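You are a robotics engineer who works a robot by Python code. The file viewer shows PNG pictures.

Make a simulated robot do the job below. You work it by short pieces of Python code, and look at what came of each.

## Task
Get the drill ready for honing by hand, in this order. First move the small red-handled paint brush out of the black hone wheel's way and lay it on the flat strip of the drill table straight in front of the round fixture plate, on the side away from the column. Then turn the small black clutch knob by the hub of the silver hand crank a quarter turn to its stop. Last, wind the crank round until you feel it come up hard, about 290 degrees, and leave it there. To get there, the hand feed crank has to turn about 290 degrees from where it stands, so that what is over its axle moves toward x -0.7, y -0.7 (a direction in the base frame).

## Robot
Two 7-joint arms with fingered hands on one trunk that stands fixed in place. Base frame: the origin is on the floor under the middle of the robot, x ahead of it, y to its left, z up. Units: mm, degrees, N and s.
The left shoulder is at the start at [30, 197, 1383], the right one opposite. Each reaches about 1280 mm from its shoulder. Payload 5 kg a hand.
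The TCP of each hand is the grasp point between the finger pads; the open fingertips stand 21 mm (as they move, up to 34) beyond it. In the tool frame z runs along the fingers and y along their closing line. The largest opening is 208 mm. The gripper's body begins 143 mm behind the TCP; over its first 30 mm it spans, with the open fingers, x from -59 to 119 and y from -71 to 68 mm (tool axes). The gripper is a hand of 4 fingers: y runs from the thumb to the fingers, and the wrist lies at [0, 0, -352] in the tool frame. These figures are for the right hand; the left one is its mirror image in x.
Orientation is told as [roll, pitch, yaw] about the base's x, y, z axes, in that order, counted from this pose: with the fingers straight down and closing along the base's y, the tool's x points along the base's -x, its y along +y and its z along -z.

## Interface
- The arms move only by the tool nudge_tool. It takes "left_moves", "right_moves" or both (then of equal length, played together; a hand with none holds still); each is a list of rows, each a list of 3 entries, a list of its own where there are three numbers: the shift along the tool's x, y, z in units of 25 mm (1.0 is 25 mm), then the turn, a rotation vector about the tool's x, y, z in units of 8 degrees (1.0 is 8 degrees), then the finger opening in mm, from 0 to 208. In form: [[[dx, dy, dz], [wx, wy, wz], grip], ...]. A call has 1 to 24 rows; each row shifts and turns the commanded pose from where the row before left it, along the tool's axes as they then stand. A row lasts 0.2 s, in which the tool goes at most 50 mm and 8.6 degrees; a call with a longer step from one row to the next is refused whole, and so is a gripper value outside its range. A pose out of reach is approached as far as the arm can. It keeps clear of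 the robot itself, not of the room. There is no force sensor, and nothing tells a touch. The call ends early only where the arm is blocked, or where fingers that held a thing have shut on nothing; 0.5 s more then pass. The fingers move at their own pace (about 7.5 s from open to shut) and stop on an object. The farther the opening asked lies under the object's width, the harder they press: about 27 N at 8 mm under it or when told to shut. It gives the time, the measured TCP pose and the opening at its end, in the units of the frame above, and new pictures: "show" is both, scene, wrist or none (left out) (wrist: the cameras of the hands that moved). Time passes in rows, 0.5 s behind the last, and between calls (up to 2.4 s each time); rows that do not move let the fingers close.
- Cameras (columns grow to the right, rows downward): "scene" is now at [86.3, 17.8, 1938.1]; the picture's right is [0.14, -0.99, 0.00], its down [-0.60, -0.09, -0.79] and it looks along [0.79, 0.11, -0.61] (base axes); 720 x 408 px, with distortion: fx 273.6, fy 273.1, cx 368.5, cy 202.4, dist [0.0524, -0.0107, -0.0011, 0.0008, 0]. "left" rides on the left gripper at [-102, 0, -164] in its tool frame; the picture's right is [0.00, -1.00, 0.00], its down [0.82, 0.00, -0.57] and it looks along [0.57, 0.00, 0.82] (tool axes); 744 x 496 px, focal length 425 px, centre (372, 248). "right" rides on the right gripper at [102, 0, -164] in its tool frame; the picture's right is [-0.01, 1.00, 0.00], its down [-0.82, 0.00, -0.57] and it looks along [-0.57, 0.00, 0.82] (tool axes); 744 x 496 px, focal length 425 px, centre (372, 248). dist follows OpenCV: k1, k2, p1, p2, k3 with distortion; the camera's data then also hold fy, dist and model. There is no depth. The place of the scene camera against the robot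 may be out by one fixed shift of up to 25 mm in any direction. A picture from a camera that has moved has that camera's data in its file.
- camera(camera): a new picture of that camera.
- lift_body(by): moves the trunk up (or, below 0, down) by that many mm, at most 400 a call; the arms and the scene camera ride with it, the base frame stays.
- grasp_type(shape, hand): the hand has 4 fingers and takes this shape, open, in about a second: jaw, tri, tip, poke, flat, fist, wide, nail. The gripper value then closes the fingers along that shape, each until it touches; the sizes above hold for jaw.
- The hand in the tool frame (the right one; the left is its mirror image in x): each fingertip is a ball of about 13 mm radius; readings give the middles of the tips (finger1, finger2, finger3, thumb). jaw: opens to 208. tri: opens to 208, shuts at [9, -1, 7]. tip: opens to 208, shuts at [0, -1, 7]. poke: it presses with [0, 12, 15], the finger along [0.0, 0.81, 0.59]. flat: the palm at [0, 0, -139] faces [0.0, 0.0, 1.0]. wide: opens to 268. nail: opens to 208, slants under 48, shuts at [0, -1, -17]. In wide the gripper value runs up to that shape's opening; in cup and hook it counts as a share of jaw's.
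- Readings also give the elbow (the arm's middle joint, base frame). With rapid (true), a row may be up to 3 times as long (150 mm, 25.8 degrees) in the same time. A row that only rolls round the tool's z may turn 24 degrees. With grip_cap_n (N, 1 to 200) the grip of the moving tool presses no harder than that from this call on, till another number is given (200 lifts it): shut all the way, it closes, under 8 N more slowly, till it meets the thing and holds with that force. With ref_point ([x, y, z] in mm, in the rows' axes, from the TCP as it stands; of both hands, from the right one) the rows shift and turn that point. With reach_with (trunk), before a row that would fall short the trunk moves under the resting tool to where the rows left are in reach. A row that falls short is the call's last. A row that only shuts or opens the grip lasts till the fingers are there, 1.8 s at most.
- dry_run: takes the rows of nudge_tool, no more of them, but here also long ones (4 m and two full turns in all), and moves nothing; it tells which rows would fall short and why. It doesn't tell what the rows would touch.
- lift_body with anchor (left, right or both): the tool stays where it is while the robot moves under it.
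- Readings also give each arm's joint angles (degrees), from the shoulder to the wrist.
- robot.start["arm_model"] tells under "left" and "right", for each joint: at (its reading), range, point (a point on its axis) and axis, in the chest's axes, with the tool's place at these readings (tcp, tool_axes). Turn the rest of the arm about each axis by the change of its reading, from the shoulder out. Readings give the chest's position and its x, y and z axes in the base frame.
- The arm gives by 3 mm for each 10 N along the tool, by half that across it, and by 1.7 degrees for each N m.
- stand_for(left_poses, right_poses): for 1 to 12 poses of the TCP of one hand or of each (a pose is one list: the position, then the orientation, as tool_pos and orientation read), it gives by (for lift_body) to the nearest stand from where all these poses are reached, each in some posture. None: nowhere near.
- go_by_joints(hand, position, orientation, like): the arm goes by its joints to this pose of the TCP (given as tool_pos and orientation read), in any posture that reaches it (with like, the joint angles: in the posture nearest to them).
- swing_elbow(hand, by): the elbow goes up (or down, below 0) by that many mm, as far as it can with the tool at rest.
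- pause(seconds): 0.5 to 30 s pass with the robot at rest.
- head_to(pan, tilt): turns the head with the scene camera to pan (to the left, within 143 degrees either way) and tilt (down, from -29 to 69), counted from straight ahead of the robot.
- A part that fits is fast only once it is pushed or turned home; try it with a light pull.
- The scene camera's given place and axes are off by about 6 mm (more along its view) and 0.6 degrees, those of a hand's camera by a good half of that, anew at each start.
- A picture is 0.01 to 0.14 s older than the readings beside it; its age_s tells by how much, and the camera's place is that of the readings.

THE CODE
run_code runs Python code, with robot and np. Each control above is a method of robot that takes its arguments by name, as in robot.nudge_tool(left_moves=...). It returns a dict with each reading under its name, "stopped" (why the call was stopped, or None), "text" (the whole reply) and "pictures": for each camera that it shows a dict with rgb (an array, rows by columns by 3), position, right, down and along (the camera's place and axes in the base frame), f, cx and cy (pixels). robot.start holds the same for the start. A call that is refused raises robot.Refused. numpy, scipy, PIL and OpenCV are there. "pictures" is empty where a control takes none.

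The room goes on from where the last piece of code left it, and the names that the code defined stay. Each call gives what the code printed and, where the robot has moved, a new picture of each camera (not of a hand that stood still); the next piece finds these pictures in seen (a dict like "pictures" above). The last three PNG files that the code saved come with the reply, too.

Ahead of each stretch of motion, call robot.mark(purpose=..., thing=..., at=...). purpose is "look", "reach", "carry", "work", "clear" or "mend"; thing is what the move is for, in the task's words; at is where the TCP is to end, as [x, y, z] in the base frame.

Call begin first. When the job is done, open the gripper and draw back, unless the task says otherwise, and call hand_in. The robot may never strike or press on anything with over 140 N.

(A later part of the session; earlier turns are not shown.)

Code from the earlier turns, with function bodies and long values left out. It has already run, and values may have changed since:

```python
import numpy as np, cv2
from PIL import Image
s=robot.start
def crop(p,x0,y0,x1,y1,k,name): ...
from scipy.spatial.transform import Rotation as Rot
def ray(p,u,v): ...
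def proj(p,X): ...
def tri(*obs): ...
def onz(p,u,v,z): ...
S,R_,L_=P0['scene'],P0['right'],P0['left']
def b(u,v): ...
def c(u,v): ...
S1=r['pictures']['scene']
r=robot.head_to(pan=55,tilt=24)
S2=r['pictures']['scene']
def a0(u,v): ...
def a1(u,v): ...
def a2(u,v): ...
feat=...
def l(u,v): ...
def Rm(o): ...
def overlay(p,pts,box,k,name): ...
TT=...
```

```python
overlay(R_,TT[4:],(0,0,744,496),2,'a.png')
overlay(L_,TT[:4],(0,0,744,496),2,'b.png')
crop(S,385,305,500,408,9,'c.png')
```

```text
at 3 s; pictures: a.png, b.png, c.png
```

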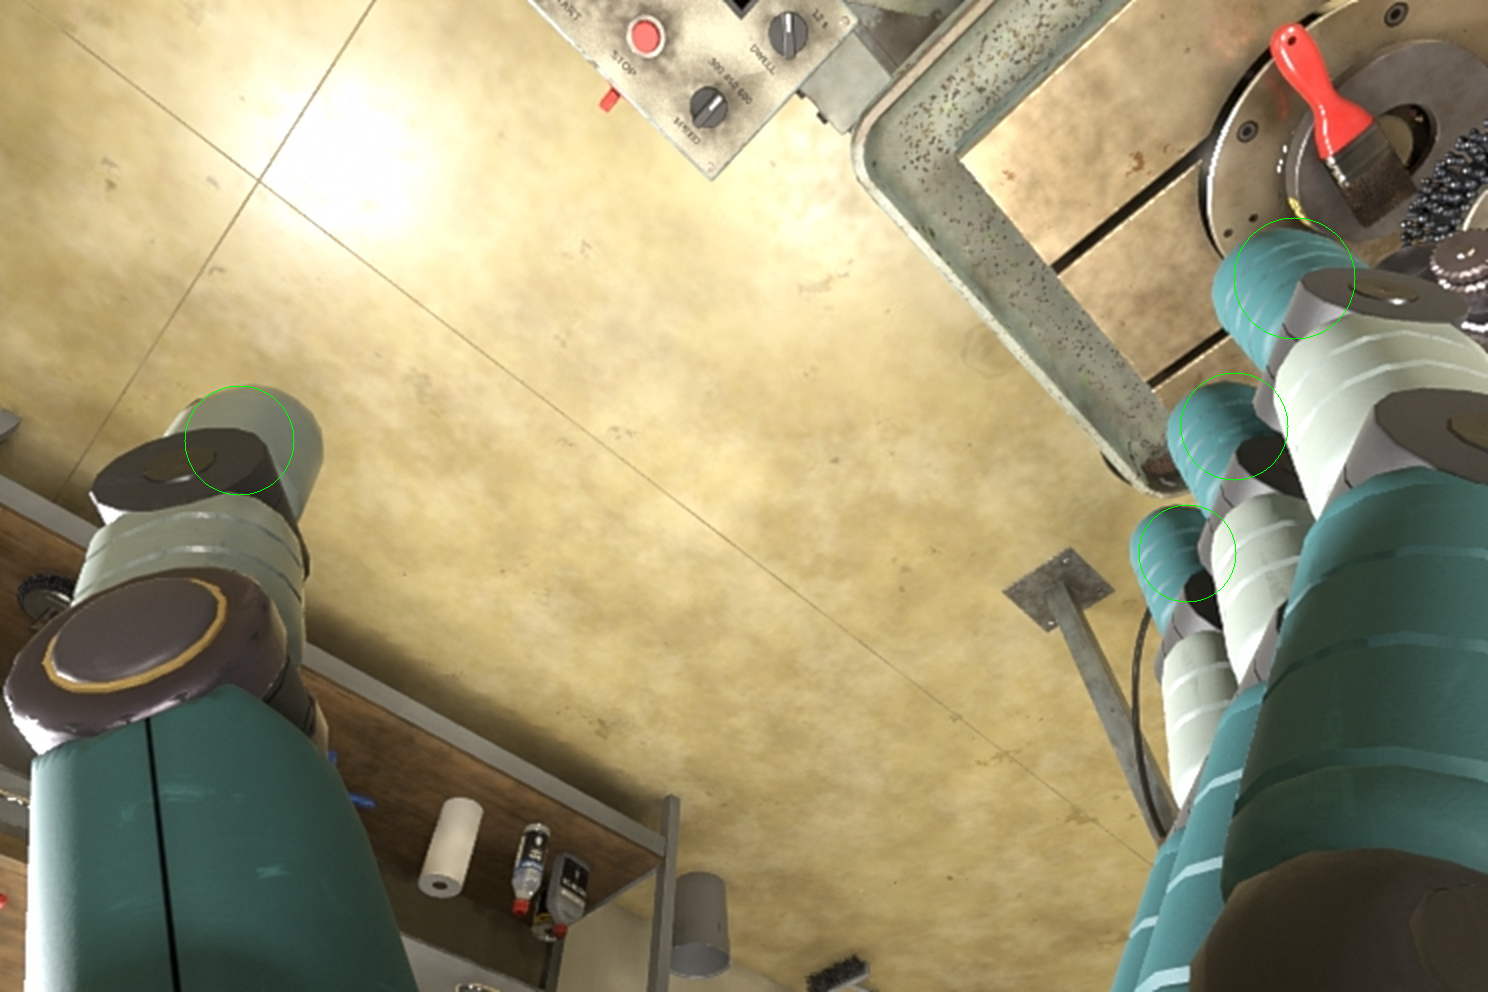

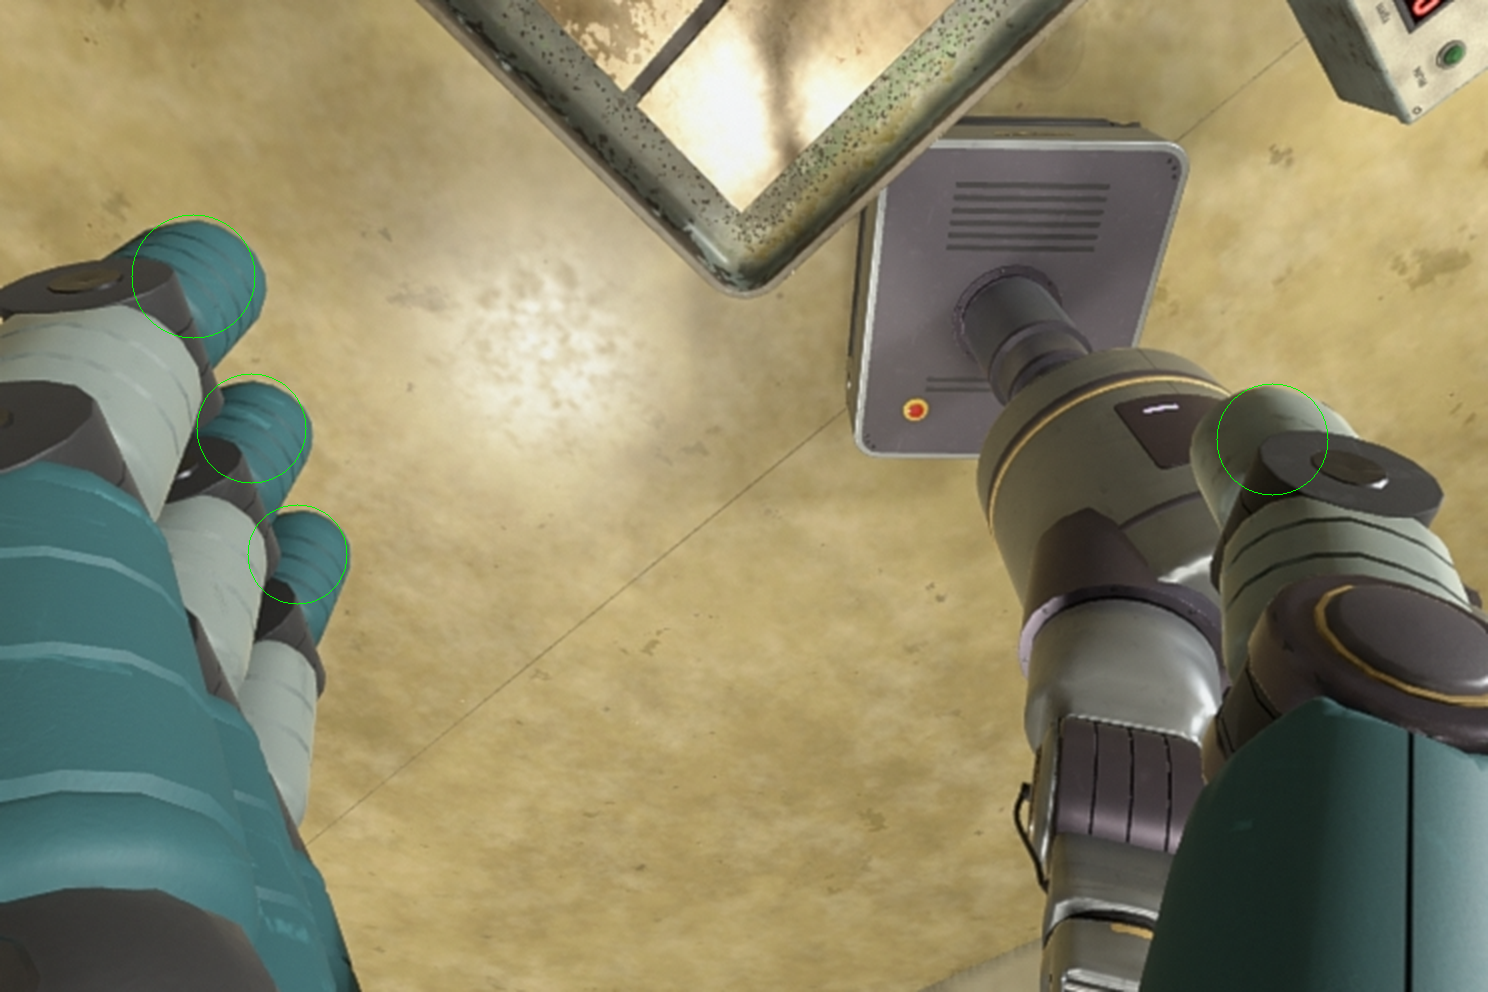

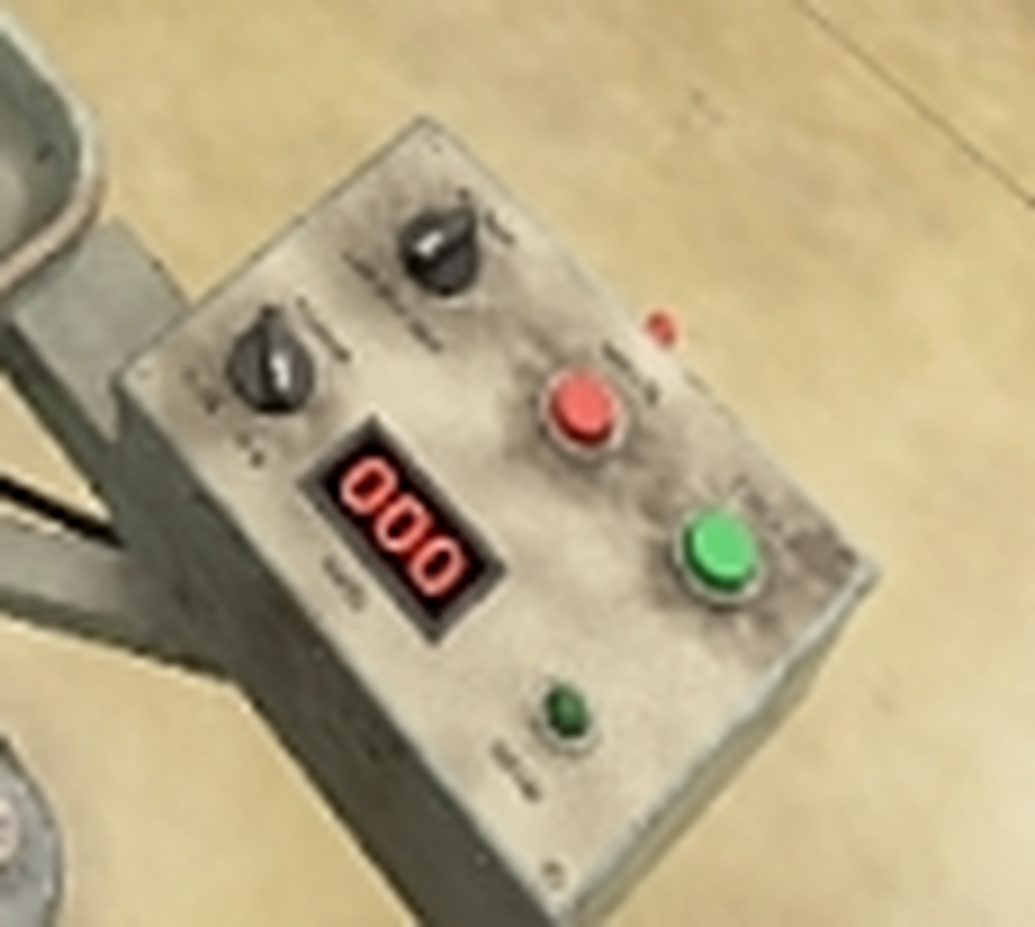

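```python
from scipy.optimize import least_squares
for p in (S,S1,S2): p['cam']='scene'
R_['cam']='right';L_['cam']='left'
def Kof(p): return np.array([[p['f'],0,p['cx']],[0,p.get('fy',p['f']),p['cy']],[0,0,1]])
def axes(p):
    M=np.stack([p['right'],p['down'],p['along']],1);U,_,V=np.linalg.svd(M);return U@V
def virt(p,pan,tilt,f,w,h,interp=cv2.INTER_CUBIC):
    a,t=np.radians([pan,tilt]);al=np.array([np.cos(a)*np.cos(t),np.sin(a)*np.cos(t),-np.sin(t)]);ri=np.array([np.sin(a),-np.cos(a),0]);do=np.cross(al,ri)
    uu,vv=np.meshgrid(np.arange(w),np.arange(h));D=al+((uu-w/2)/f)[...,None]*ri+((vv-h/2)/f)[...,None]*do
    q=fproj(p,D.reshape(-1,3)*1000+p['position']).reshape(h,w,2).astype('float32')
    bad=(D@p['along'])/np.linalg.norm(D,axis=2)<0.5;q[bad]=-10
    return cv2.remap(np.asarray(p['rgb']).astype('uint8'),q[...,0],q[...,1],interp),q
def fproj(p,X):
    X=np.atleast_2d(np.array(X,float))-p['position']
    z=X@p['along'];x=X@p['right']/z;y=X@p['down']/z
    if p.get('dist') is not None:
        k1,k2,p1,p2,k3=p['dist'];r2=x*x+y*y;g=1+k1*r2+k2*r2*r2+k3*r2**3
        x,y=x*g+2*p1*x*y+p2*(r2+2*x*x),y*g+p1*(r2+2*y*y)+2*p2*x*y
    return np.stack([p['f']*x+p['cx'],p.get('fy',p['f'])*y+p['cy']],1)
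sift=cv2.SIFT_create(contrastThreshold=0.02)
def match(p,q,pan,tilt):
    A,qa=virt(p,pan,tilt,500,1000,800);B,qb=virt(q,pan,tilt,500,1000,800)
    ka,da=sift.detectAndCompute(cv2.cvtColor(A,cv2.COLOR_RGB2GRAY),None);kb,db=sift.detectAndCompute(cv2.cvtColor(B,cv2.COLOR_RGB2GRAY),None)
    out=[]
    for m,n in cv2.BFMatcher().knnMatch(da,db,k=2):
        if m.distance<0.6*n.distance:
            pa=np.array(ka[m.queryIdx].pt);pb=np.array(kb[m.trainIdx].pt)
            ua=[cv2.getRectSubPix(qa[...,i].copy(),(1,1),tuple(pa))[0,0] for i in (0,1)];ub=[cv2.getRectSubPix(qb[...,i].copy(),(1,1),tuple(pb))[0,0] for i in (0,1)]
            o1,d1=ray(p,*ua);o2,d2=ray(q,*ub);bb=(o2-o1)/np.linalg.norm(o2-o1);n_=np.cross(bb,d1);n_/=np.linalg.norm(n_)
            if abs(n_@d2)<0.015 and np.linalg.norm(pa-pb)<150 and min(ua+ub)>3 and ka[m.queryIdx].size<12: out.append([(p,*map(float,ua)),(q,*map(float,ub))])
    return out
M01=match(S,S1,-3,30);M02=match(S,S2,30,28);M12=match(S1,S2,18,20)
print(len(M01),len(M02),len(M12))
def cp(u,v):return (S,385+u/9-.5,305+v/9-.5)
def r2(u,v):return (R_,u/2-.5,v/2-.5)
def l2(u,v):return (L_,u/2-.5,v/2-.5)
F=dict(feat)
F.update({'hole':[b(662,479),c(529,99)],'fer1':[b(628,356),c(605,397)],'fer2':[b(574,387),c(736,297)],
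'screw1':[b(695,406),c(419,327)],'screw2':[b(533,504),c(790,36)],'sh1':[b(715,303),c(370,582)],'sh2':[b(688,316),c(432,545)],
'tcorner':[b(1008,434),r2(958,159)],'slot end':[b(897,302),r2(1055,270)],'slot end2':[b(787,169),r2(1150,384),a2(512,905)],'rust':[b(805,402),c(146,403)],
'stop':[cp(583,405),r2(645,36)],'pc1':[cp(424,116),r2(712,180)],'pc2':[cp(116,378),r2(858,19)],'dc':[cp(373,415),r2(741,19)],
'lamp':[cp(567,708),l2(1453,54)],'pscrew':[cp(553,875),l2(1416,110)],'dc2':[cp(436,644),l2(1411,33)],'slotL':[l(345,150),b(254,712)]})
def fa(u,v):return (S,50+u/3-.5,120+v/3-.5)
def fb(u,v):return (S1,270+u/6-.5,220+v/6-.5)
def fc(u,v):return (S2,370+u/6-.5,180+v/6-.5)
KN=[(TT[2],fa(139,198)),(TT[1],fa(190,171)),(TT[0],fa(236,144)),(TT[4],fa(1089,266)),(TT[7],fa(1408,262)),(TT[4],fb(197,415)),(TT[7],fb(770,252)),(TT[2],fc(110,223)),(TT[1],fc(175,202)),(TT[0],fc(235,184)),(TT[3],fc(612,449))]
def corr(p,x):
    i={'scene':3,'right':9,'left':15}[p['cam']];A=axes(p);q=dict(p)
    q['position']=p['position']+A@x[i:i+3]+(x[:3] if p['cam']=='scene' else 0)
    A=A@Rot.from_rotvec(np.radians(x[i+3:i+6])).as_matrix();q['right'],q['down'],q['along']=A.T;return q
sig=np.array([13]*3+[3,3,6]+[.4]*3+([2,2,3]+[.22]*3)*2)
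def nrm(p,u,v):
    o,d=ray(p,u,v);return np.linalg.solve(np.stack([p['right'],p['down'],p['along']],1),d)
def BA(tracks,known,x0=None):
    pics={id(o[0]):o[0] for t in tracks for o in t};pics.update({id(o[0]):o[0] for _,o in known})
    pre=[[(id(o[0]),nrm(*o)) for o in t] for t in tracks]
    def res(x):
        C={k:corr(p,x) for k,p in pics.items()};AX={k:axes(p) for k,p in C.items()};out=[x/sig]
        for t in pre:
            A=np.zeros((3,3));bb=np.zeros(3);rs=[]
            for k,n in t:
                d=AX[k]@n;d/=np.linalg.norm(d);M=np.eye(3)-np.outer(d,d);A+=M;bb+=M@C[k]['position'];rs.append((k,M))
            X=np.linalg.solve(A,bb)
            for k,M in rs:
                v=X-C[k]['position'];out.append(M@v/np.linalg.norm(v)*C[k]['f']/0.35)
        for X,o in known: out.append((fproj(C[id(o[0])],X[:3])[0]-o[1:])/1.2)
        return np.concatenate(out)
    r=least_squares(res,np.zeros(21) if x0 is None else x0,loss='soft_l1',f_scale=1.5,x_scale=sig)
    print('x',np.array2string(r.x,precision=2),'sd',np.array2string(np.sqrt(np.diag(np.linalg.inv(r.jac.T@r.jac))),precision=2),'rms',np.sqrt(np.mean(r.fun**2)))
    return r.x
MM=M01[::max(1,len(M01)//60)]+M02[::max(1,len(M02)//60)]+M12[::max(1,len(M12)//60)]
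skip=('knob','hub','disc','plate tl')
XC=BA([v for k,v in F.items() if k not in skip]+MM,KN)
def tric(*obs): return tri(*[(corr(p,XC),u,v) for p,u,v in obs])
for k,v in F.items(): print(k,*tric(*v))
```

```text
142 143 33
x [11.75  3.46  7.94 -1.34 -1.59  3.16  0.01  0.08  0.04  0.59  1.58 -2.47
 -0.24  0.28  0.23  0.94 -0.62 -1.53  0.19  0.37  0.05] sd [1.96 1.85 1.86 0.72 1.53 1.99 0.06 0.1  0.05 1.87 2.19 3.21 0.19 0.19
 0.17 2.06 1.98 2.96 0.23 0.2  0.2 ] rms 0.32866182150976814
ball [ 896.3  246.  1454.1] [0.8 1.  1.2]
red [ 714.1  207.  1443.6] [0.2 0.7 0.9]
knob [ 948.4  306.7 1433.3] [3.4 2.9 0.8]
hub [ 917.1  341.7 1445.7] [2.3 1.5 3.2]
elbow [ 885.9  273.5 1446.8] [0.1 0.7 0.7]
cyl end [ 638.1  149.5 1422.4] [0.4 0.5 0.1]
oiler top [ 682.9  438.4 1521.6] [1.  0.7 0.4]
blackball [ 906.4  404.9 1196. ] [1.3 0.8 0.5]
disc [ 668.8  186.9 1365.4] [1.4 1.1 2.4]
plate tr [ 659.3  379.3 1439.9] [0.2 0.2 0.3]
plate tl [ 624.1  420.1 1438. ] [2.8 3.1 0.8]
hone c [ 716.4  481.  1099.6] [0.5 0.5]
slot end2 [1022.2  371.8  804.5] [3.1 0.6 2.7]
hole [641.9 369.1 872.8] [0.2 0.2]
fer1 [744.2 435.6 872.8] [0. 0.]
fer2 [707.9 469.  876.2] [0.2 0.2]
screw1 [725.3 373.6 839.6] [0.1 0.1]
screw2 [626.  477.9 837.6] [0. 0.]
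sh1 [826.4 386.9 840.4] [0.6 0.6]
sh2 [811.3 408.4 838.7] [0.1 0.1]
tcorner [760.6 102.5 797.8] [0.7 0.7]
slot end [880.5 227.9 797.6] [0.6 0.6]
rust [761.2 287.7 806.5] [0.4 0.4]
stop [ 637.3 -211.9  859.6] [0. 0.]
pc1 [ 768.9 -155.3  840.6] [0. 0.]
pc2 [626.5 -17.7 843.7] [0.2 0.2]
dc [ 625.1 -125.4  849.2] [0.6 0.6]
lamp [ 514.6 -190.   880. ] [0.4 0.4]
pscrew [ 462.9 -181.2  874. ] [0.1 0.1]
dc2 [ 531.4 -143.8  874.8] [0.3 0.3]
slotL [459.6 620.1 826.6] [0.2 0.2]
at 3 s; pictures: none, as the robot has not moved
```

```python
ang=np.radians(45.8);V=np.array([np.cos(ang),np.sin(ang),0]);U=np.array([np.sin(ang),-np.cos(ang),0]);Z=np.array([0,0,1.])
def W(u,v,z):return u*U+v*V+z*Z
def D(X):X=np.array(X,float);return np.stack([X@U,X@V,X@Z],-1)
def ortho(p,z,u0,u1,v0,v1,k,grid=50):
    p=corr(p,XC)
    uu,vv=np.meshgrid(np.arange(u0,u1,1/k),np.arange(v1,v0,-1/k))
    X=uu[...,None]*U+vv[...,None]*V+z*Z
    q=fproj(p,X.reshape(-1,3)).reshape(*uu.shape,2).astype('float32')
    im=cv2.remap(np.asarray(p['rgb']).astype('uint8'),q[...,0],q[...,1],cv2.INTER_CUBIC)
    o=im.copy()
    for u in range(int(np.ceil(u0/grid))*grid,u1,grid):
        x=int((u-u0)*k);cv2.line(o,(x,0),(x,im.shape[0]),(0,255,255),1);cv2.putText(im,str(u),(x+2,12),0,.45,(255,255,0),1)
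    for v in range(int(np.ceil(v0/grid))*grid,v1,grid):
        y=int((v1-v)*k);cv2.line(o,(0,y),(im.shape[1],y),(0,255,255),1);cv2.putText(im,str(v),(2,y-2),0,.45,(255,255,0),1)
    return cv2.addWeighted(im,.75,o,.25,0)
for k,v in F.items(): print(k,D(tric(*v)[0]))
Image.fromarray(ortho(S,805,-220,560,500,1150,1.5)).save('a.png')
Image.fromarray(np.hstack([ortho(S,870,70,320,680,980,3),ortho(R_,870,70,320,680,980,3)])).save('b.png')
Image.fromarray(np.hstack([ortho(S,1090,70,320,730,980,3),ortho(S2,1090,70,320,730,980,3)])).save('c.png')
```

```text
ball [ 471.1  801.2 1454.1]
red [ 367.6  646.2 1443.6]
knob [ 466.1  881.  1433.3]
hub [ 419.3  884.4 1445.7]
elbow [ 444.4  813.7 1446.8]
cyl end [ 353.3  552.1 1422.4]
oiler top [ 183.9  790.4 1521.6]
blackball [ 367.5  922.2 1196. ]
disc [ 349.1  600.3 1365.4]
plate tr [ 208.2  731.6 1439.9]
plate tl [ 154.5  736.2 1438. ]
hone c [ 178.3  844.2 1099.6]
slot end2 [473.7 979.2 804.5]
hole [202.9 712.1 872.8]
fer1 [229.9 831.1 872.8]
fer2 [180.5 829.8 876.2]
screw1 [259.6 773.5 839.6]
screw2 [115.6 779.  837.6]
sh1 [322.7 853.5 840.4]
sh2 [296.9 858.3 838.7]
tcorner [473.8 603.7 797.8]
slot end [472.4 777.2 797.6]
rust [345.1 737.  806.5]
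stop [604.6 292.4 859.6]
pc1 [659.5 424.7 840.6]
pc2 [461.4 424.1 843.7]
dc [535.5 345.9 849.2]
lamp [501.4 222.5 880. ]
pscrew [458.2 192.8 874. ]
dc2 [481.2 267.4 874.8]
slotL [-102.8  765.   826.6]
at 3 s; pictures: a.png, b.png, c.png
```

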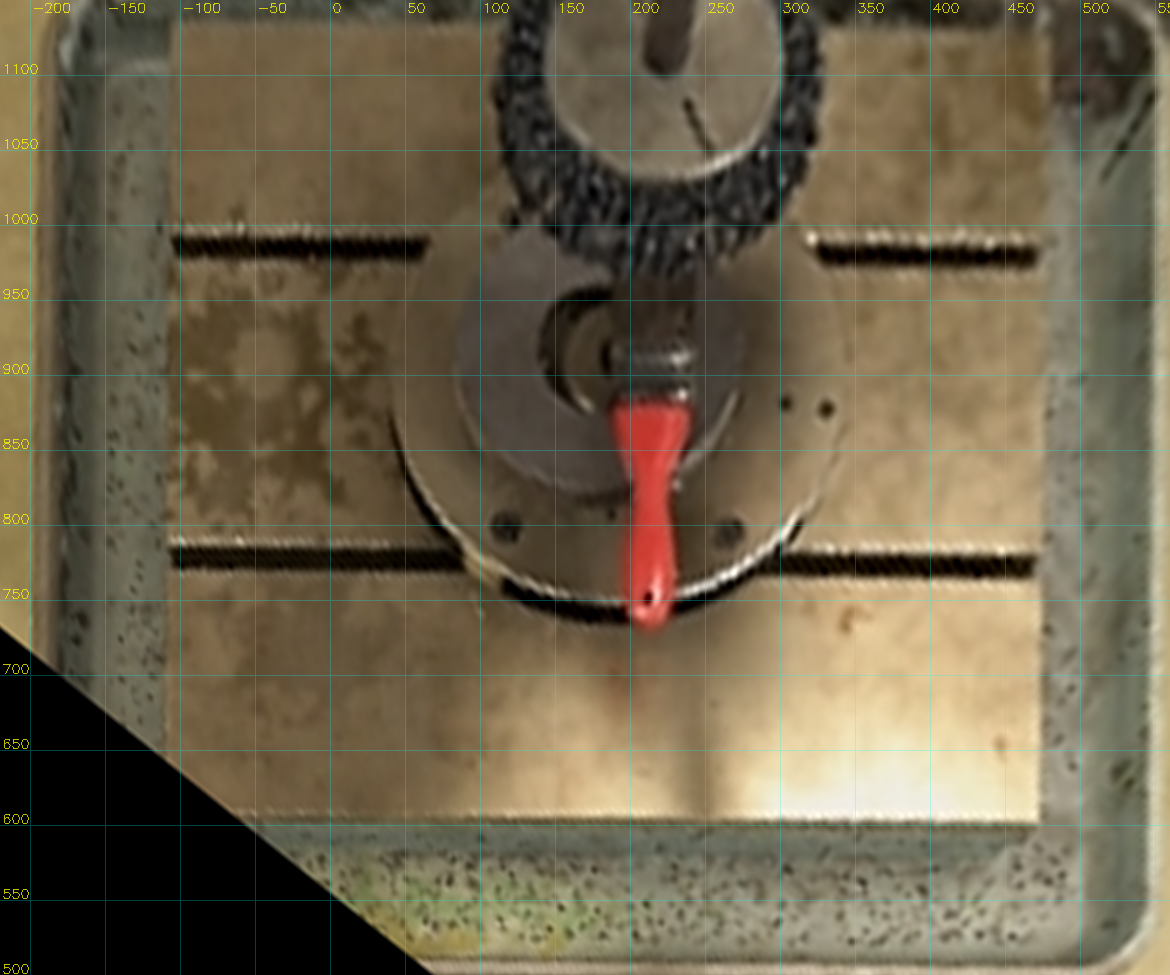

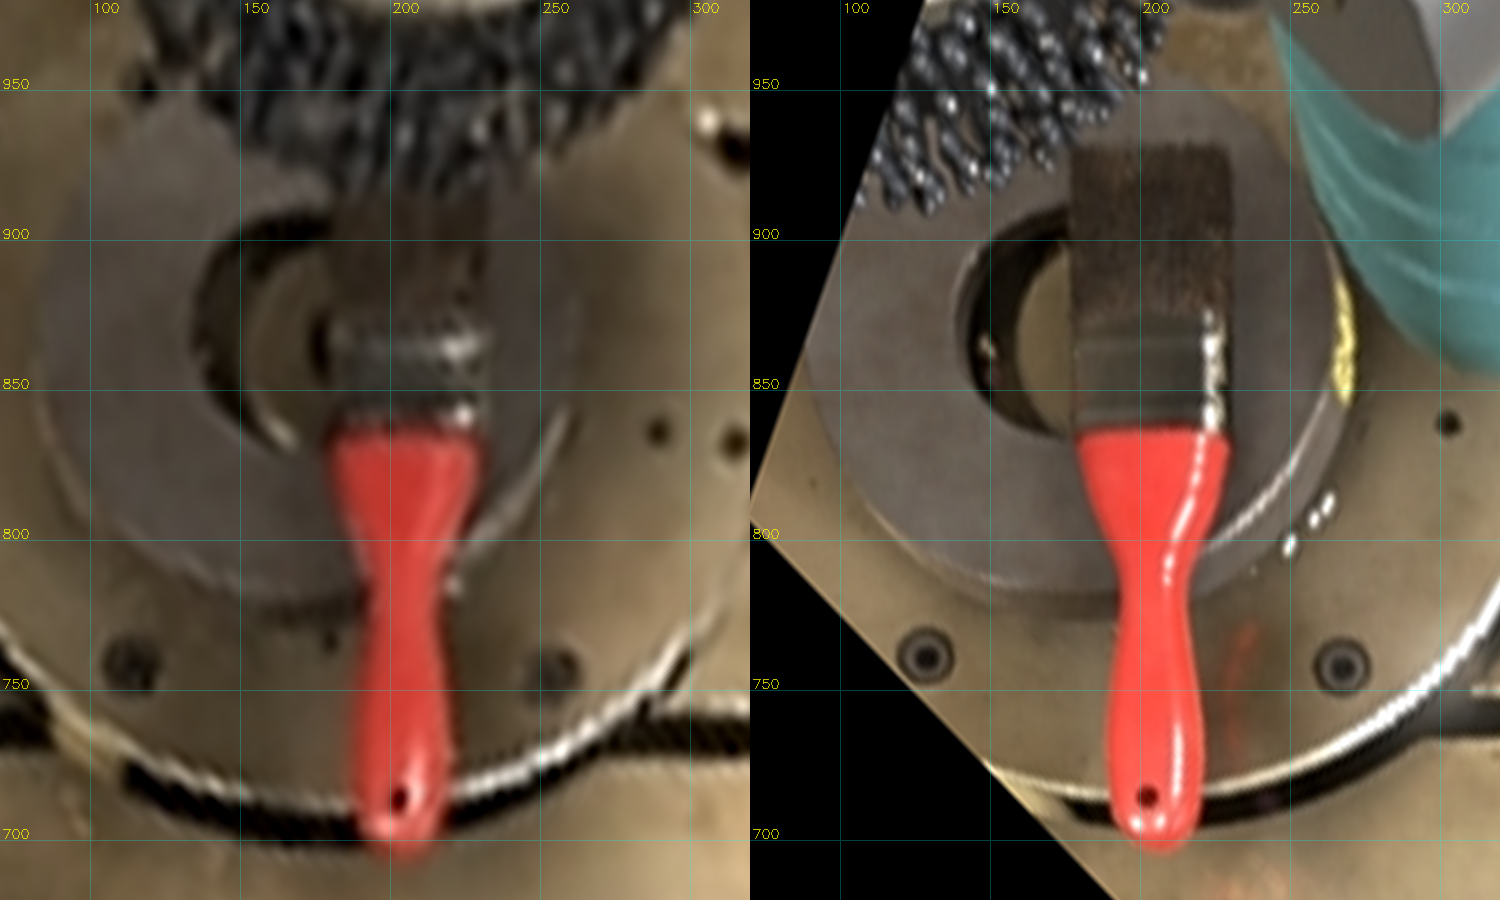

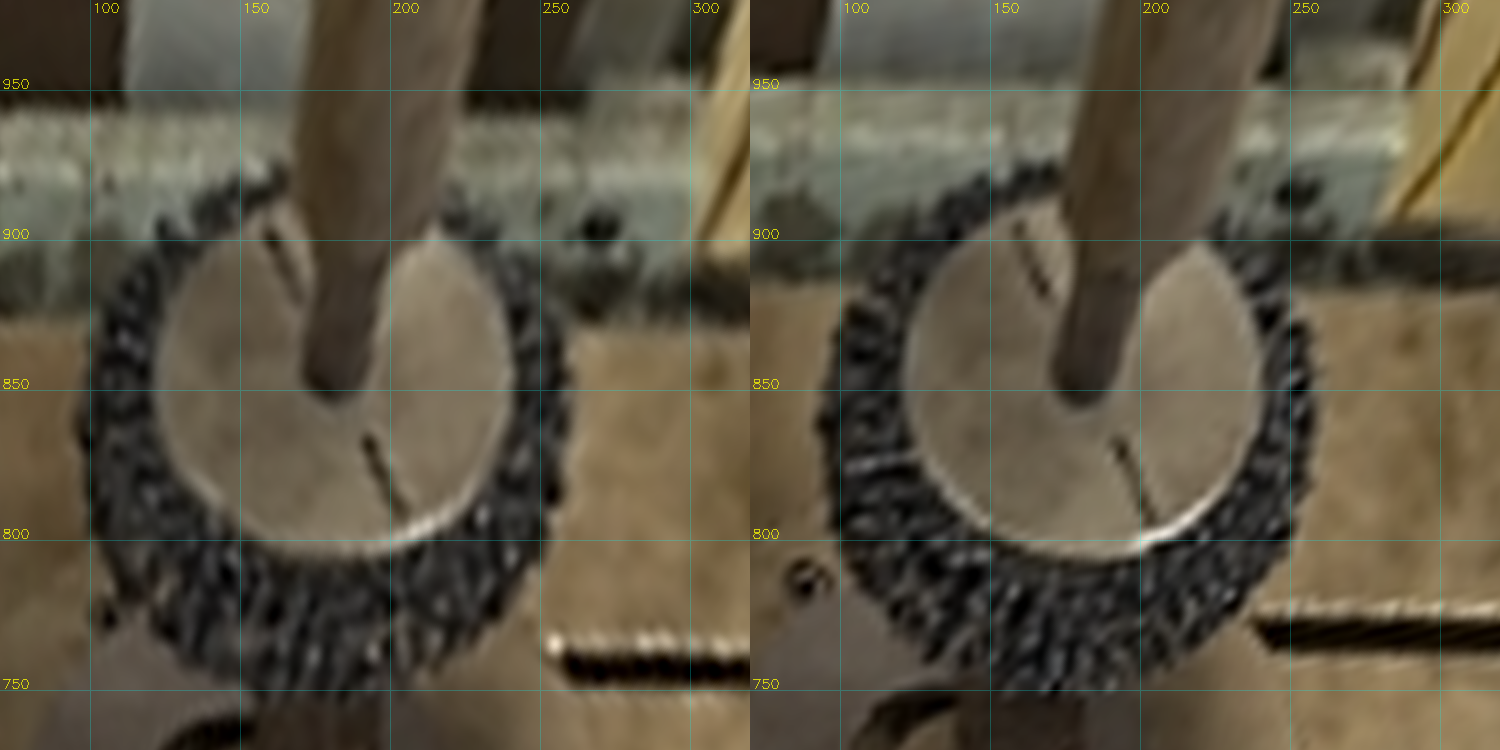

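```python
from scipy.spatial.transform import Slerp
ST=dict(r)
def upd(r):
    global ST
    ST=r;return r
def pose(h): return np.array(ST[h+'_tool_pos'],float),Rm(ST[h+'_orientation'])
def ori(R): return Rot.from_matrix(R@np.diag([-1.,1,-1])).as_euler('xyz',degrees=True)
def rv(a,deg): a=np.array(a,float);return Rot.from_rotvec(a/np.linalg.norm(a)*np.radians(deg)).as_matrix()
def rows(start,path):
    p,R=start;out=[]
    for q,Q,g in path:
        out.append([(R.T@(q-p)/25).tolist(),(np.degrees(Rot.from_matrix(R.T@Q).as_rotvec())/8).tolist(),float(g)]);p,R=q,Q
    return out
def steps(rw): return np.array([[np.linalg.norm(a)*25,np.linalg.norm(b_)*8] for a,b_,g in rw]).T
def show(h):
    p,R=pose(h);print('stopped',ST['stopped'],'t',ST['clock'],'pos',p,'D',D(p),'ori',ST[h+'_orientation'],'grip',ST[h+'_grip_width'],'\n tips',ST[h+'_fingertips'],'\n q',ST[h+'_joint angles'],'elbow',ST[h+'_elbow'],'chest',ST['chest position'])
def tips(h):
    p,R=pose(h);return np.array(ST[h+'_fingertips'])@R.T+p
def cyl(a,b_,rad,n=14,m=16):
    a=np.array(a,float);b_=np.array(b_,float);d=(b_-a)/np.linalg.norm(b_-a);e=np.cross(d,[.3,.5,.81]);e/=np.linalg.norm(e);f=np.cross(d,e)
    return np.array([W(*(a+(b_-a)*t+rad*(np.cos(w)*e+np.sin(w)*f))) for t in np.linspace(0,1,n) for w in np.linspace(0,6.283,m,endpoint=False)])
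OB={'hone':cyl((182,865,1035),(182,865,1095),84,3,36),'spindle':cyl((182,865,1090),(182,865,1400),30),'quill':cyl((182,865,1330),(182,865,2100),75,30),'box':cyl((184,775,1380),(184,775,1525),65),
'cyl':cyl((353,545,1415),(353,900,1340),40,20),'disc':cyl((349,595,1365),(349,850,1290),30),'lever':cyl((355,635,1455),(350,880,1445),25),'tube':cyl((200,884,1446),(420,884,1446),32)}
def clear(p,R,boxes):
    best=(1e9,'')
    for k,X in OB.items():
        x=(X-p)@R
        for lo,hi in boxes:
            d=np.linalg.norm(np.maximum(0,np.maximum(np.array(lo)-x,x-np.array(hi))),axis=1).min()
            if d<best[0]:best=(round(d),k)
    return best
BL=[((-63,-135,-221),(63,177,21)),((-122,-25,-190),(0,25,-140)),((-60,-60,-410),(60,60,-221))]
R0=np.diag([-1.,1,-1])
Rg=rv(U,28)@rv(Z,45.8-180)@R0
print('tool z',D(Rg[:,2])*100,'tool x',D(Rg[:,0])*100)
pg=W(204,768,868)-Rg@np.array([0,-1,7.])
pre=pg-Rg[:,2]*110
p0,Q0=pose('left')
def bez(P,t):
    P=[np.array(x,float) for x in P]
    while len(P)>1:P=[P[i]*(1-t)+P[i+1]*t for i in range(len(P)-1)]
    return P[0]
def ease(n,k=3):
    w=np.minimum(np.minimum(np.arange(1,n+1),np.arange(n,0,-1))/k,1.);return np.cumsum(w)/w.sum()
def sl(A,B,t): return A@Rot.from_rotvec(Rot.from_matrix(A.T@B).as_rotvec()*t).as_matrix()
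path=[]
for t in ease(24,2.5):
    path.append((bez([p0,W(0,560,1500),W(170,520,1170),pre],t),rv(U,28*t*t)@sl(Q0,rv(Z,45.8-180)@R0,t),max(70,208-170*t)))
rw=rows((p0,Q0),path);print(steps(rw));print([clear(p,R,BL) for p,R,g in path],clear(pg,Rg,BL))
print(robot.dry_run(left_moves=rw)['text'])
```

```text
tool z [  0.   46.9 -88.3] tool x [-0.  88.3 46.9]
[[11.7 23.4 29.6 30.1 30.7 31.5 32.2 32.9 33.6 34.2 34.8 35.2 35.5 35.8
  36.  36.1 36.2 36.2 36.3 36.3 36.4 36.7 29.6 14.9]
 [ 2.4  4.8  6.   6.   6.   6.   6.   6.   6.1  6.1  6.1  6.1  6.1  6.2
   6.2  6.2  6.3  6.3  6.3  6.4  6.4  6.4  5.2  2.6]]
[(20, 'quill'), (31, 'quill'), (46, 'quill'), (66, 'quill'), (61, 'box'), (50, 'box'), (33, 'box'), (10, 'box'), (0, 'box'), (0, 'box'), (0, 'box'), (0, 'box'), (0, 'box'), (0, 'box'), (0, 'box'), (1, 'box'), (0, 'cyl'), (0, 'disc'), (0, 'disc'), (9, 'disc'), (34, 'disc'), (38, 'hone'), (31, 'hone'), (27, 'hone')] (27, 'hone')
every row is in reach
left fingertips at the last pose, as now bent (base frame): [[705.0, 268.0, 948.0], [728.0, 291.0, 966.0], [751.0, 314.0, 983.0], [558.0, 456.0, 968.0]]
at 3 s; pictures: scene
```

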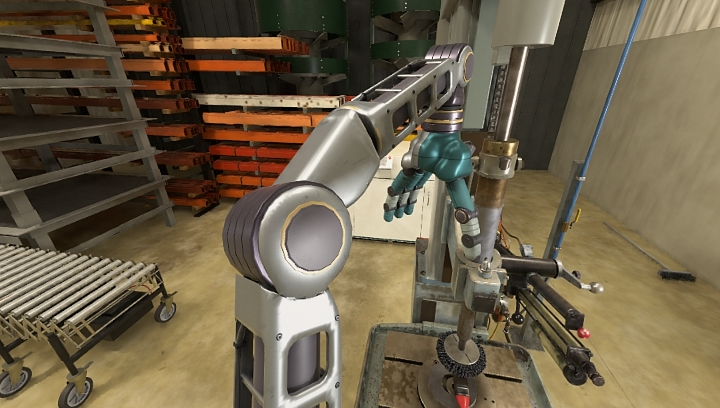

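```python
BL=[((-63,-135,-100),(63,177,21)),((-63,-100,-145),(63,130,-100)),((-63,-75,-221),(63,75,-143)),((-122,-25,-190),(0,25,-140)),((-55,-55,-410),(55,55,-221))]
def mk(c1,c2):
    return [(bez([p0,W(*c1),W(*c2),pre],t),rv(U,28*t*t)@sl(Q0,rv(Z,45.8-180)@R0,t**1.2),max(70,208-170*t)) for t in ease(24,2.5)]
for c1,c2 in [((-20,590,1520),(20,560,1020)),((-30,600,1480),(0,580,1000)),((-30,560,1500),(30,560,1000))]:
    path=mk(c1,c2);rw=rows((p0,Q0),path);print(steps(rw).max(1));print([clear(p,R,BL) for p,R,g in path],clear(pg,Rg,BL))
    print([round(np.linalg.norm(p-352*R[:,2]-[30,197,1383])) for p,R,g in path])
    print(robot.dry_run(left_moves=rw)['text'])
```

```text
[39.8  7.5]
[(20, 'quill'), (32, 'quill'), (46, 'quill'), (60, 'quill'), (74, 'quill'), (82, 'box'), (78, 'box'), (69, 'box'), (55, 'box'), (35, 'box'), (14, 'box'), (0, 'box'), (20, 'box'), (40, 'box'), (56, 'quill'), (50, 'hone'), (20, 'hone'), (0, 'hone'), (11, 'hone'), (25, 'hone'), (36, 'hone'), (38, 'hone'), (33, 'hone'), (27, 'hone')] (27, 'hone')
[831, 809, 781, 750, 718, 685, 651, 618, 585, 553, 524, 497, 474, 455, 441, 432, 429, 431, 439, 451, 466, 485, 503, 512]
every row is in reach
left fingertips at the last pose, as now bent (base frame): [[706.0, 268.0, 948.0], [728.0, 291.0, 966.0], [751.0, 315.0, 983.0], [558.0, 456.0, 969.0]]
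[39.5  7.5]
[(20, 'quill'), (32, 'quill'), (45, 'quill'), (60, 'quill'), (73, 'quill'), (86, 'box'), (78, 'box'), (60, 'box'), (64, 'box'), (45, 'box'), (22, 'box'), (7, 'box'), (29, 'box'), (50, 'box'), (60, 'hone'), (30, 'hone'), (3, 'hone'), (0, 'hone'), (3, 'hone'), (18, 'hone'), (32, 'hone'), (37, 'hone'), (32, 'hone'), (27, 'hone')] (27, 'hone')
[830, 806, 775, 743, 709, 675, 642, 608, 576, 546, 517, 492, 471, 454, 442, 434, 432, 435, 442, 453, 468, 486, 503, 512]
every row is in reach
left fingertips at the last pose, as now bent (base frame): [[706.0, 268.0, 948.0], [728.0, 291.0, 966.0], [751.0, 314.0, 983.0], [558.0, 456.0, 969.0]]
[40.1  7.5]
[(21, 'quill'), (36, 'quill'), (53, 'quill'), (68, 'quill'), (85, 'quill'), (89, 'box'), (84, 'box'), (73, 'box'), (58, 'box'), (37, 'box'), (13, 'box'), (1, 'box'), (34, 'box'), (54, 'box'), (68, 'quill'), (39, 'hone'), (10, 'hone'), (4, 'hone'), (17, 'hone'), (28, 'hone'), (39, 'hone'), (40, 'hone'), (33, 'hone'), (27, 'hone')] (27, 'hone')
[829, 804, 772, 738, 703, 668, 633, 599, 566, 534, 506, 480, 459, 442, 431, 425, 425, 429, 438, 451, 468, 487, 503, 512]
every row is in reach
left fingertips at the last pose, as now bent (base frame): [[705.0, 268.0, 948.0], [728.0, 292.0, 966.0], [751.0, 315.0, 983.0], [558.0, 456.0, 969.0]]
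at 3 s; pictures: scene
```

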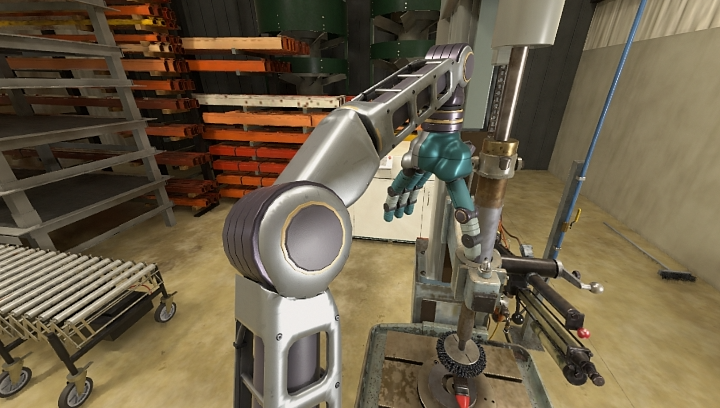

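```python
def mk(c1,c2,e):
    return [(bez([p0,W(*c1),W(*c2),pre],t),rv(U,28*t*t)@sl(Q0,rv(Z,45.8-180)@R0,t**e),max(70,208-170*t)) for t in ease(24,2.5)]
rng=np.random.default_rng(0);best=None;x=np.array([-30,520,1500,60,480,1050,1.1])
need=np.array([20,30,45,55]+[60]*16+[45,36,31,27])
for it in range(500):
    y=x+rng.normal(size=7)*np.array([20]*6+[.05])*(it>0)
    path=mk(y[:3],y[3:6],y[6]);st=steps(rows((p0,Q0),path));cl=np.array([clear(p,R,BL)[0] for p,R,g in path])
    wd=min(np.linalg.norm(p-352*R[:,2]-[30,197,1383]) for p,R,g in path)
    cost=st[0].sum()+10*np.maximum(0,need-cl).sum()+1e3*(st[0].max()>48)+1e3*(st[1].max()>8.3)+5*max(0,380-wd)
    if best is None or cost<best:best=cost;x=y
print(x,best);path=mk(x[:3],x[3:6],x[6]);rw=rows((p0,Q0),path);print(steps(rw));print([clear(p,R,BL)[0] for p,R,g in path]);print(D([p for p,R,g in path])[::3])
print([round(np.linalg.norm(p-352*R[:,2]-[30,197,1383])) for p,R,g in path])
print(robot.dry_run(left_moves=rw)['text'])
```

```text
[ -90.2  447.4 1395.8   49.9  461.3 1189.8    1.1] 852.7839866624648
[[20.4 39.1 45.8 42.7 39.9 37.4 35.2 33.5 32.2 31.3 30.9 30.9 31.4 32.1
  33.2 34.6 36.1 37.9 39.7 41.6 43.6 45.7 38.  19.5]
 [ 1.4  3.5  4.8  5.1  5.4  5.5  5.7  5.8  6.   6.1  6.2  6.3  6.4  6.5
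   6.5  6.6  6.7  6.8  6.9  7.   7.   7.1  5.7  2.9]]
[28, 53, 84, 112, 126, 126, 117, 100, 86, 71, 65, 62, 66, 65, 63, 70, 87, 75, 65, 66, 59, 43, 34, 27]
[[  17.4  712.8 1623.7]
 [ -10.5  625.3 1535.4]
 [ -17.7  561.3 1443.7]
 [  -4.8  527.3 1354.2]
 [  25.   522.4 1266.5]
 [  68.   545.9 1179.7]
 [ 120.9  596.9 1093.2]
 [ 180.2  674.7 1006.3]]
[821, 782, 735, 691, 650, 611, 574, 540, 508, 479, 454, 431, 412, 398, 388, 383, 384, 391, 403, 421, 444, 472, 498, 512]
every row is in reach
left fingertips at the last pose, as now bent (base frame): [[705.0, 268.0, 949.0], [728.0, 291.0, 966.0], [751.0, 314.0, 984.0], [558.0, 456.0, 969.0]]
at 3 s; pictures: scene
```

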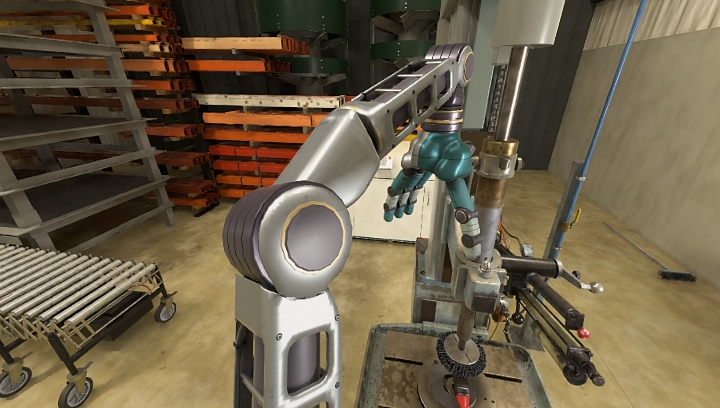

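```python
robot.mark(purpose="reach",thing="small red-handled paint brush",at=pg.tolist())
upd(robot.head_to(pan=15,tilt=47))
upd(robot.grasp_type(shape='tip',hand='left'));show('left')
rw=rows(pose('left'),path)
r=upd(robot.nudge_tool(left_moves=rw));show('left');print(pre,ori(Rg))
```

```text
stopped None t 5.5 pos [ 523.9  505.4 1636.6] D [  23.2  727.6 1636.6] ori [-0.3, 0.0, 0.1] grip 207.9 
 tips [[-37.4, 161.9, -17.6], [-0.4, 117.1, 8.2], [37.3, 162.6, -17.3], [0.0, -120.5, 6.0]] 
 q [6.7, 7.2, -3.1, 60.2, -20.4, 107.9, 73.1] elbow [134.3, 371.7, 1815.6] chest [3.6, 1.5, 1381.2]
stopped None t 11.3 pos [644.5 371.9 973.4] D [202.8 715.9 973.4] ori [-0.2, 28.1, -134.2] grip 69.8 
 tips [[-36.6, 163.9, -19.8], [-0.4, 46.9, 7.9], [37.0, 164.2, -20.0], [-0.2, -49.8, 6.5]] 
 q [-0.1, 40.1, -11.4, 124.5, -111.8, 30.3, 53.0] elbow [370.9, 318.6, 1697.2] chest [5.5, 0.0, 1381.4]
[644.1 368.3 971.3] [   0.    28.  -134.2]
at 11 s; pictures: scene, left
```

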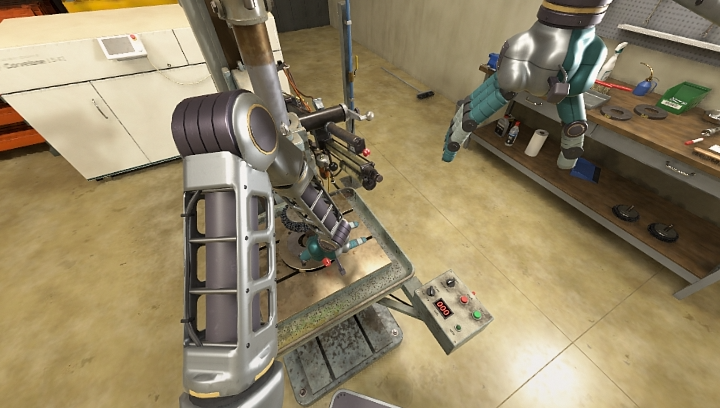

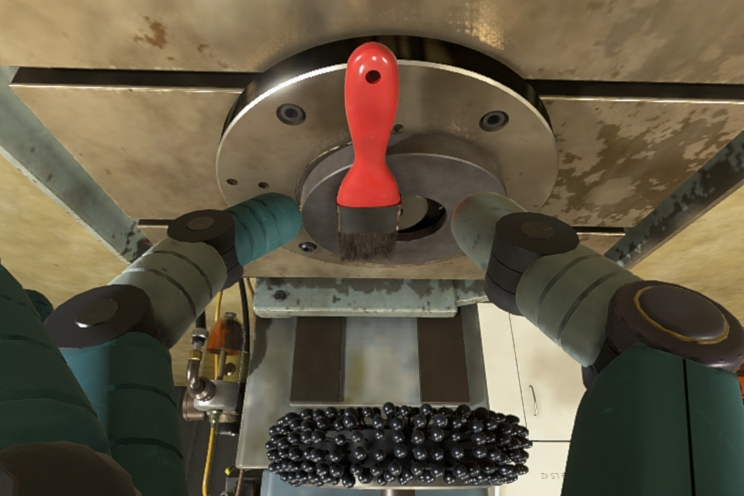

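```python
def grab(name):
    p=dict(seen[name]);p['cam']=name;return p
L1=grab('left');S3=grab('scene')
crop(L1,200,20,560,280,4,'a.png')
crop(L1,0,0,260,250,4,'b.png')
crop(S3,260,80,420,300,5,'c.png')
```

```text
at 11 s; pictures: a.png, b.png, c.png
```

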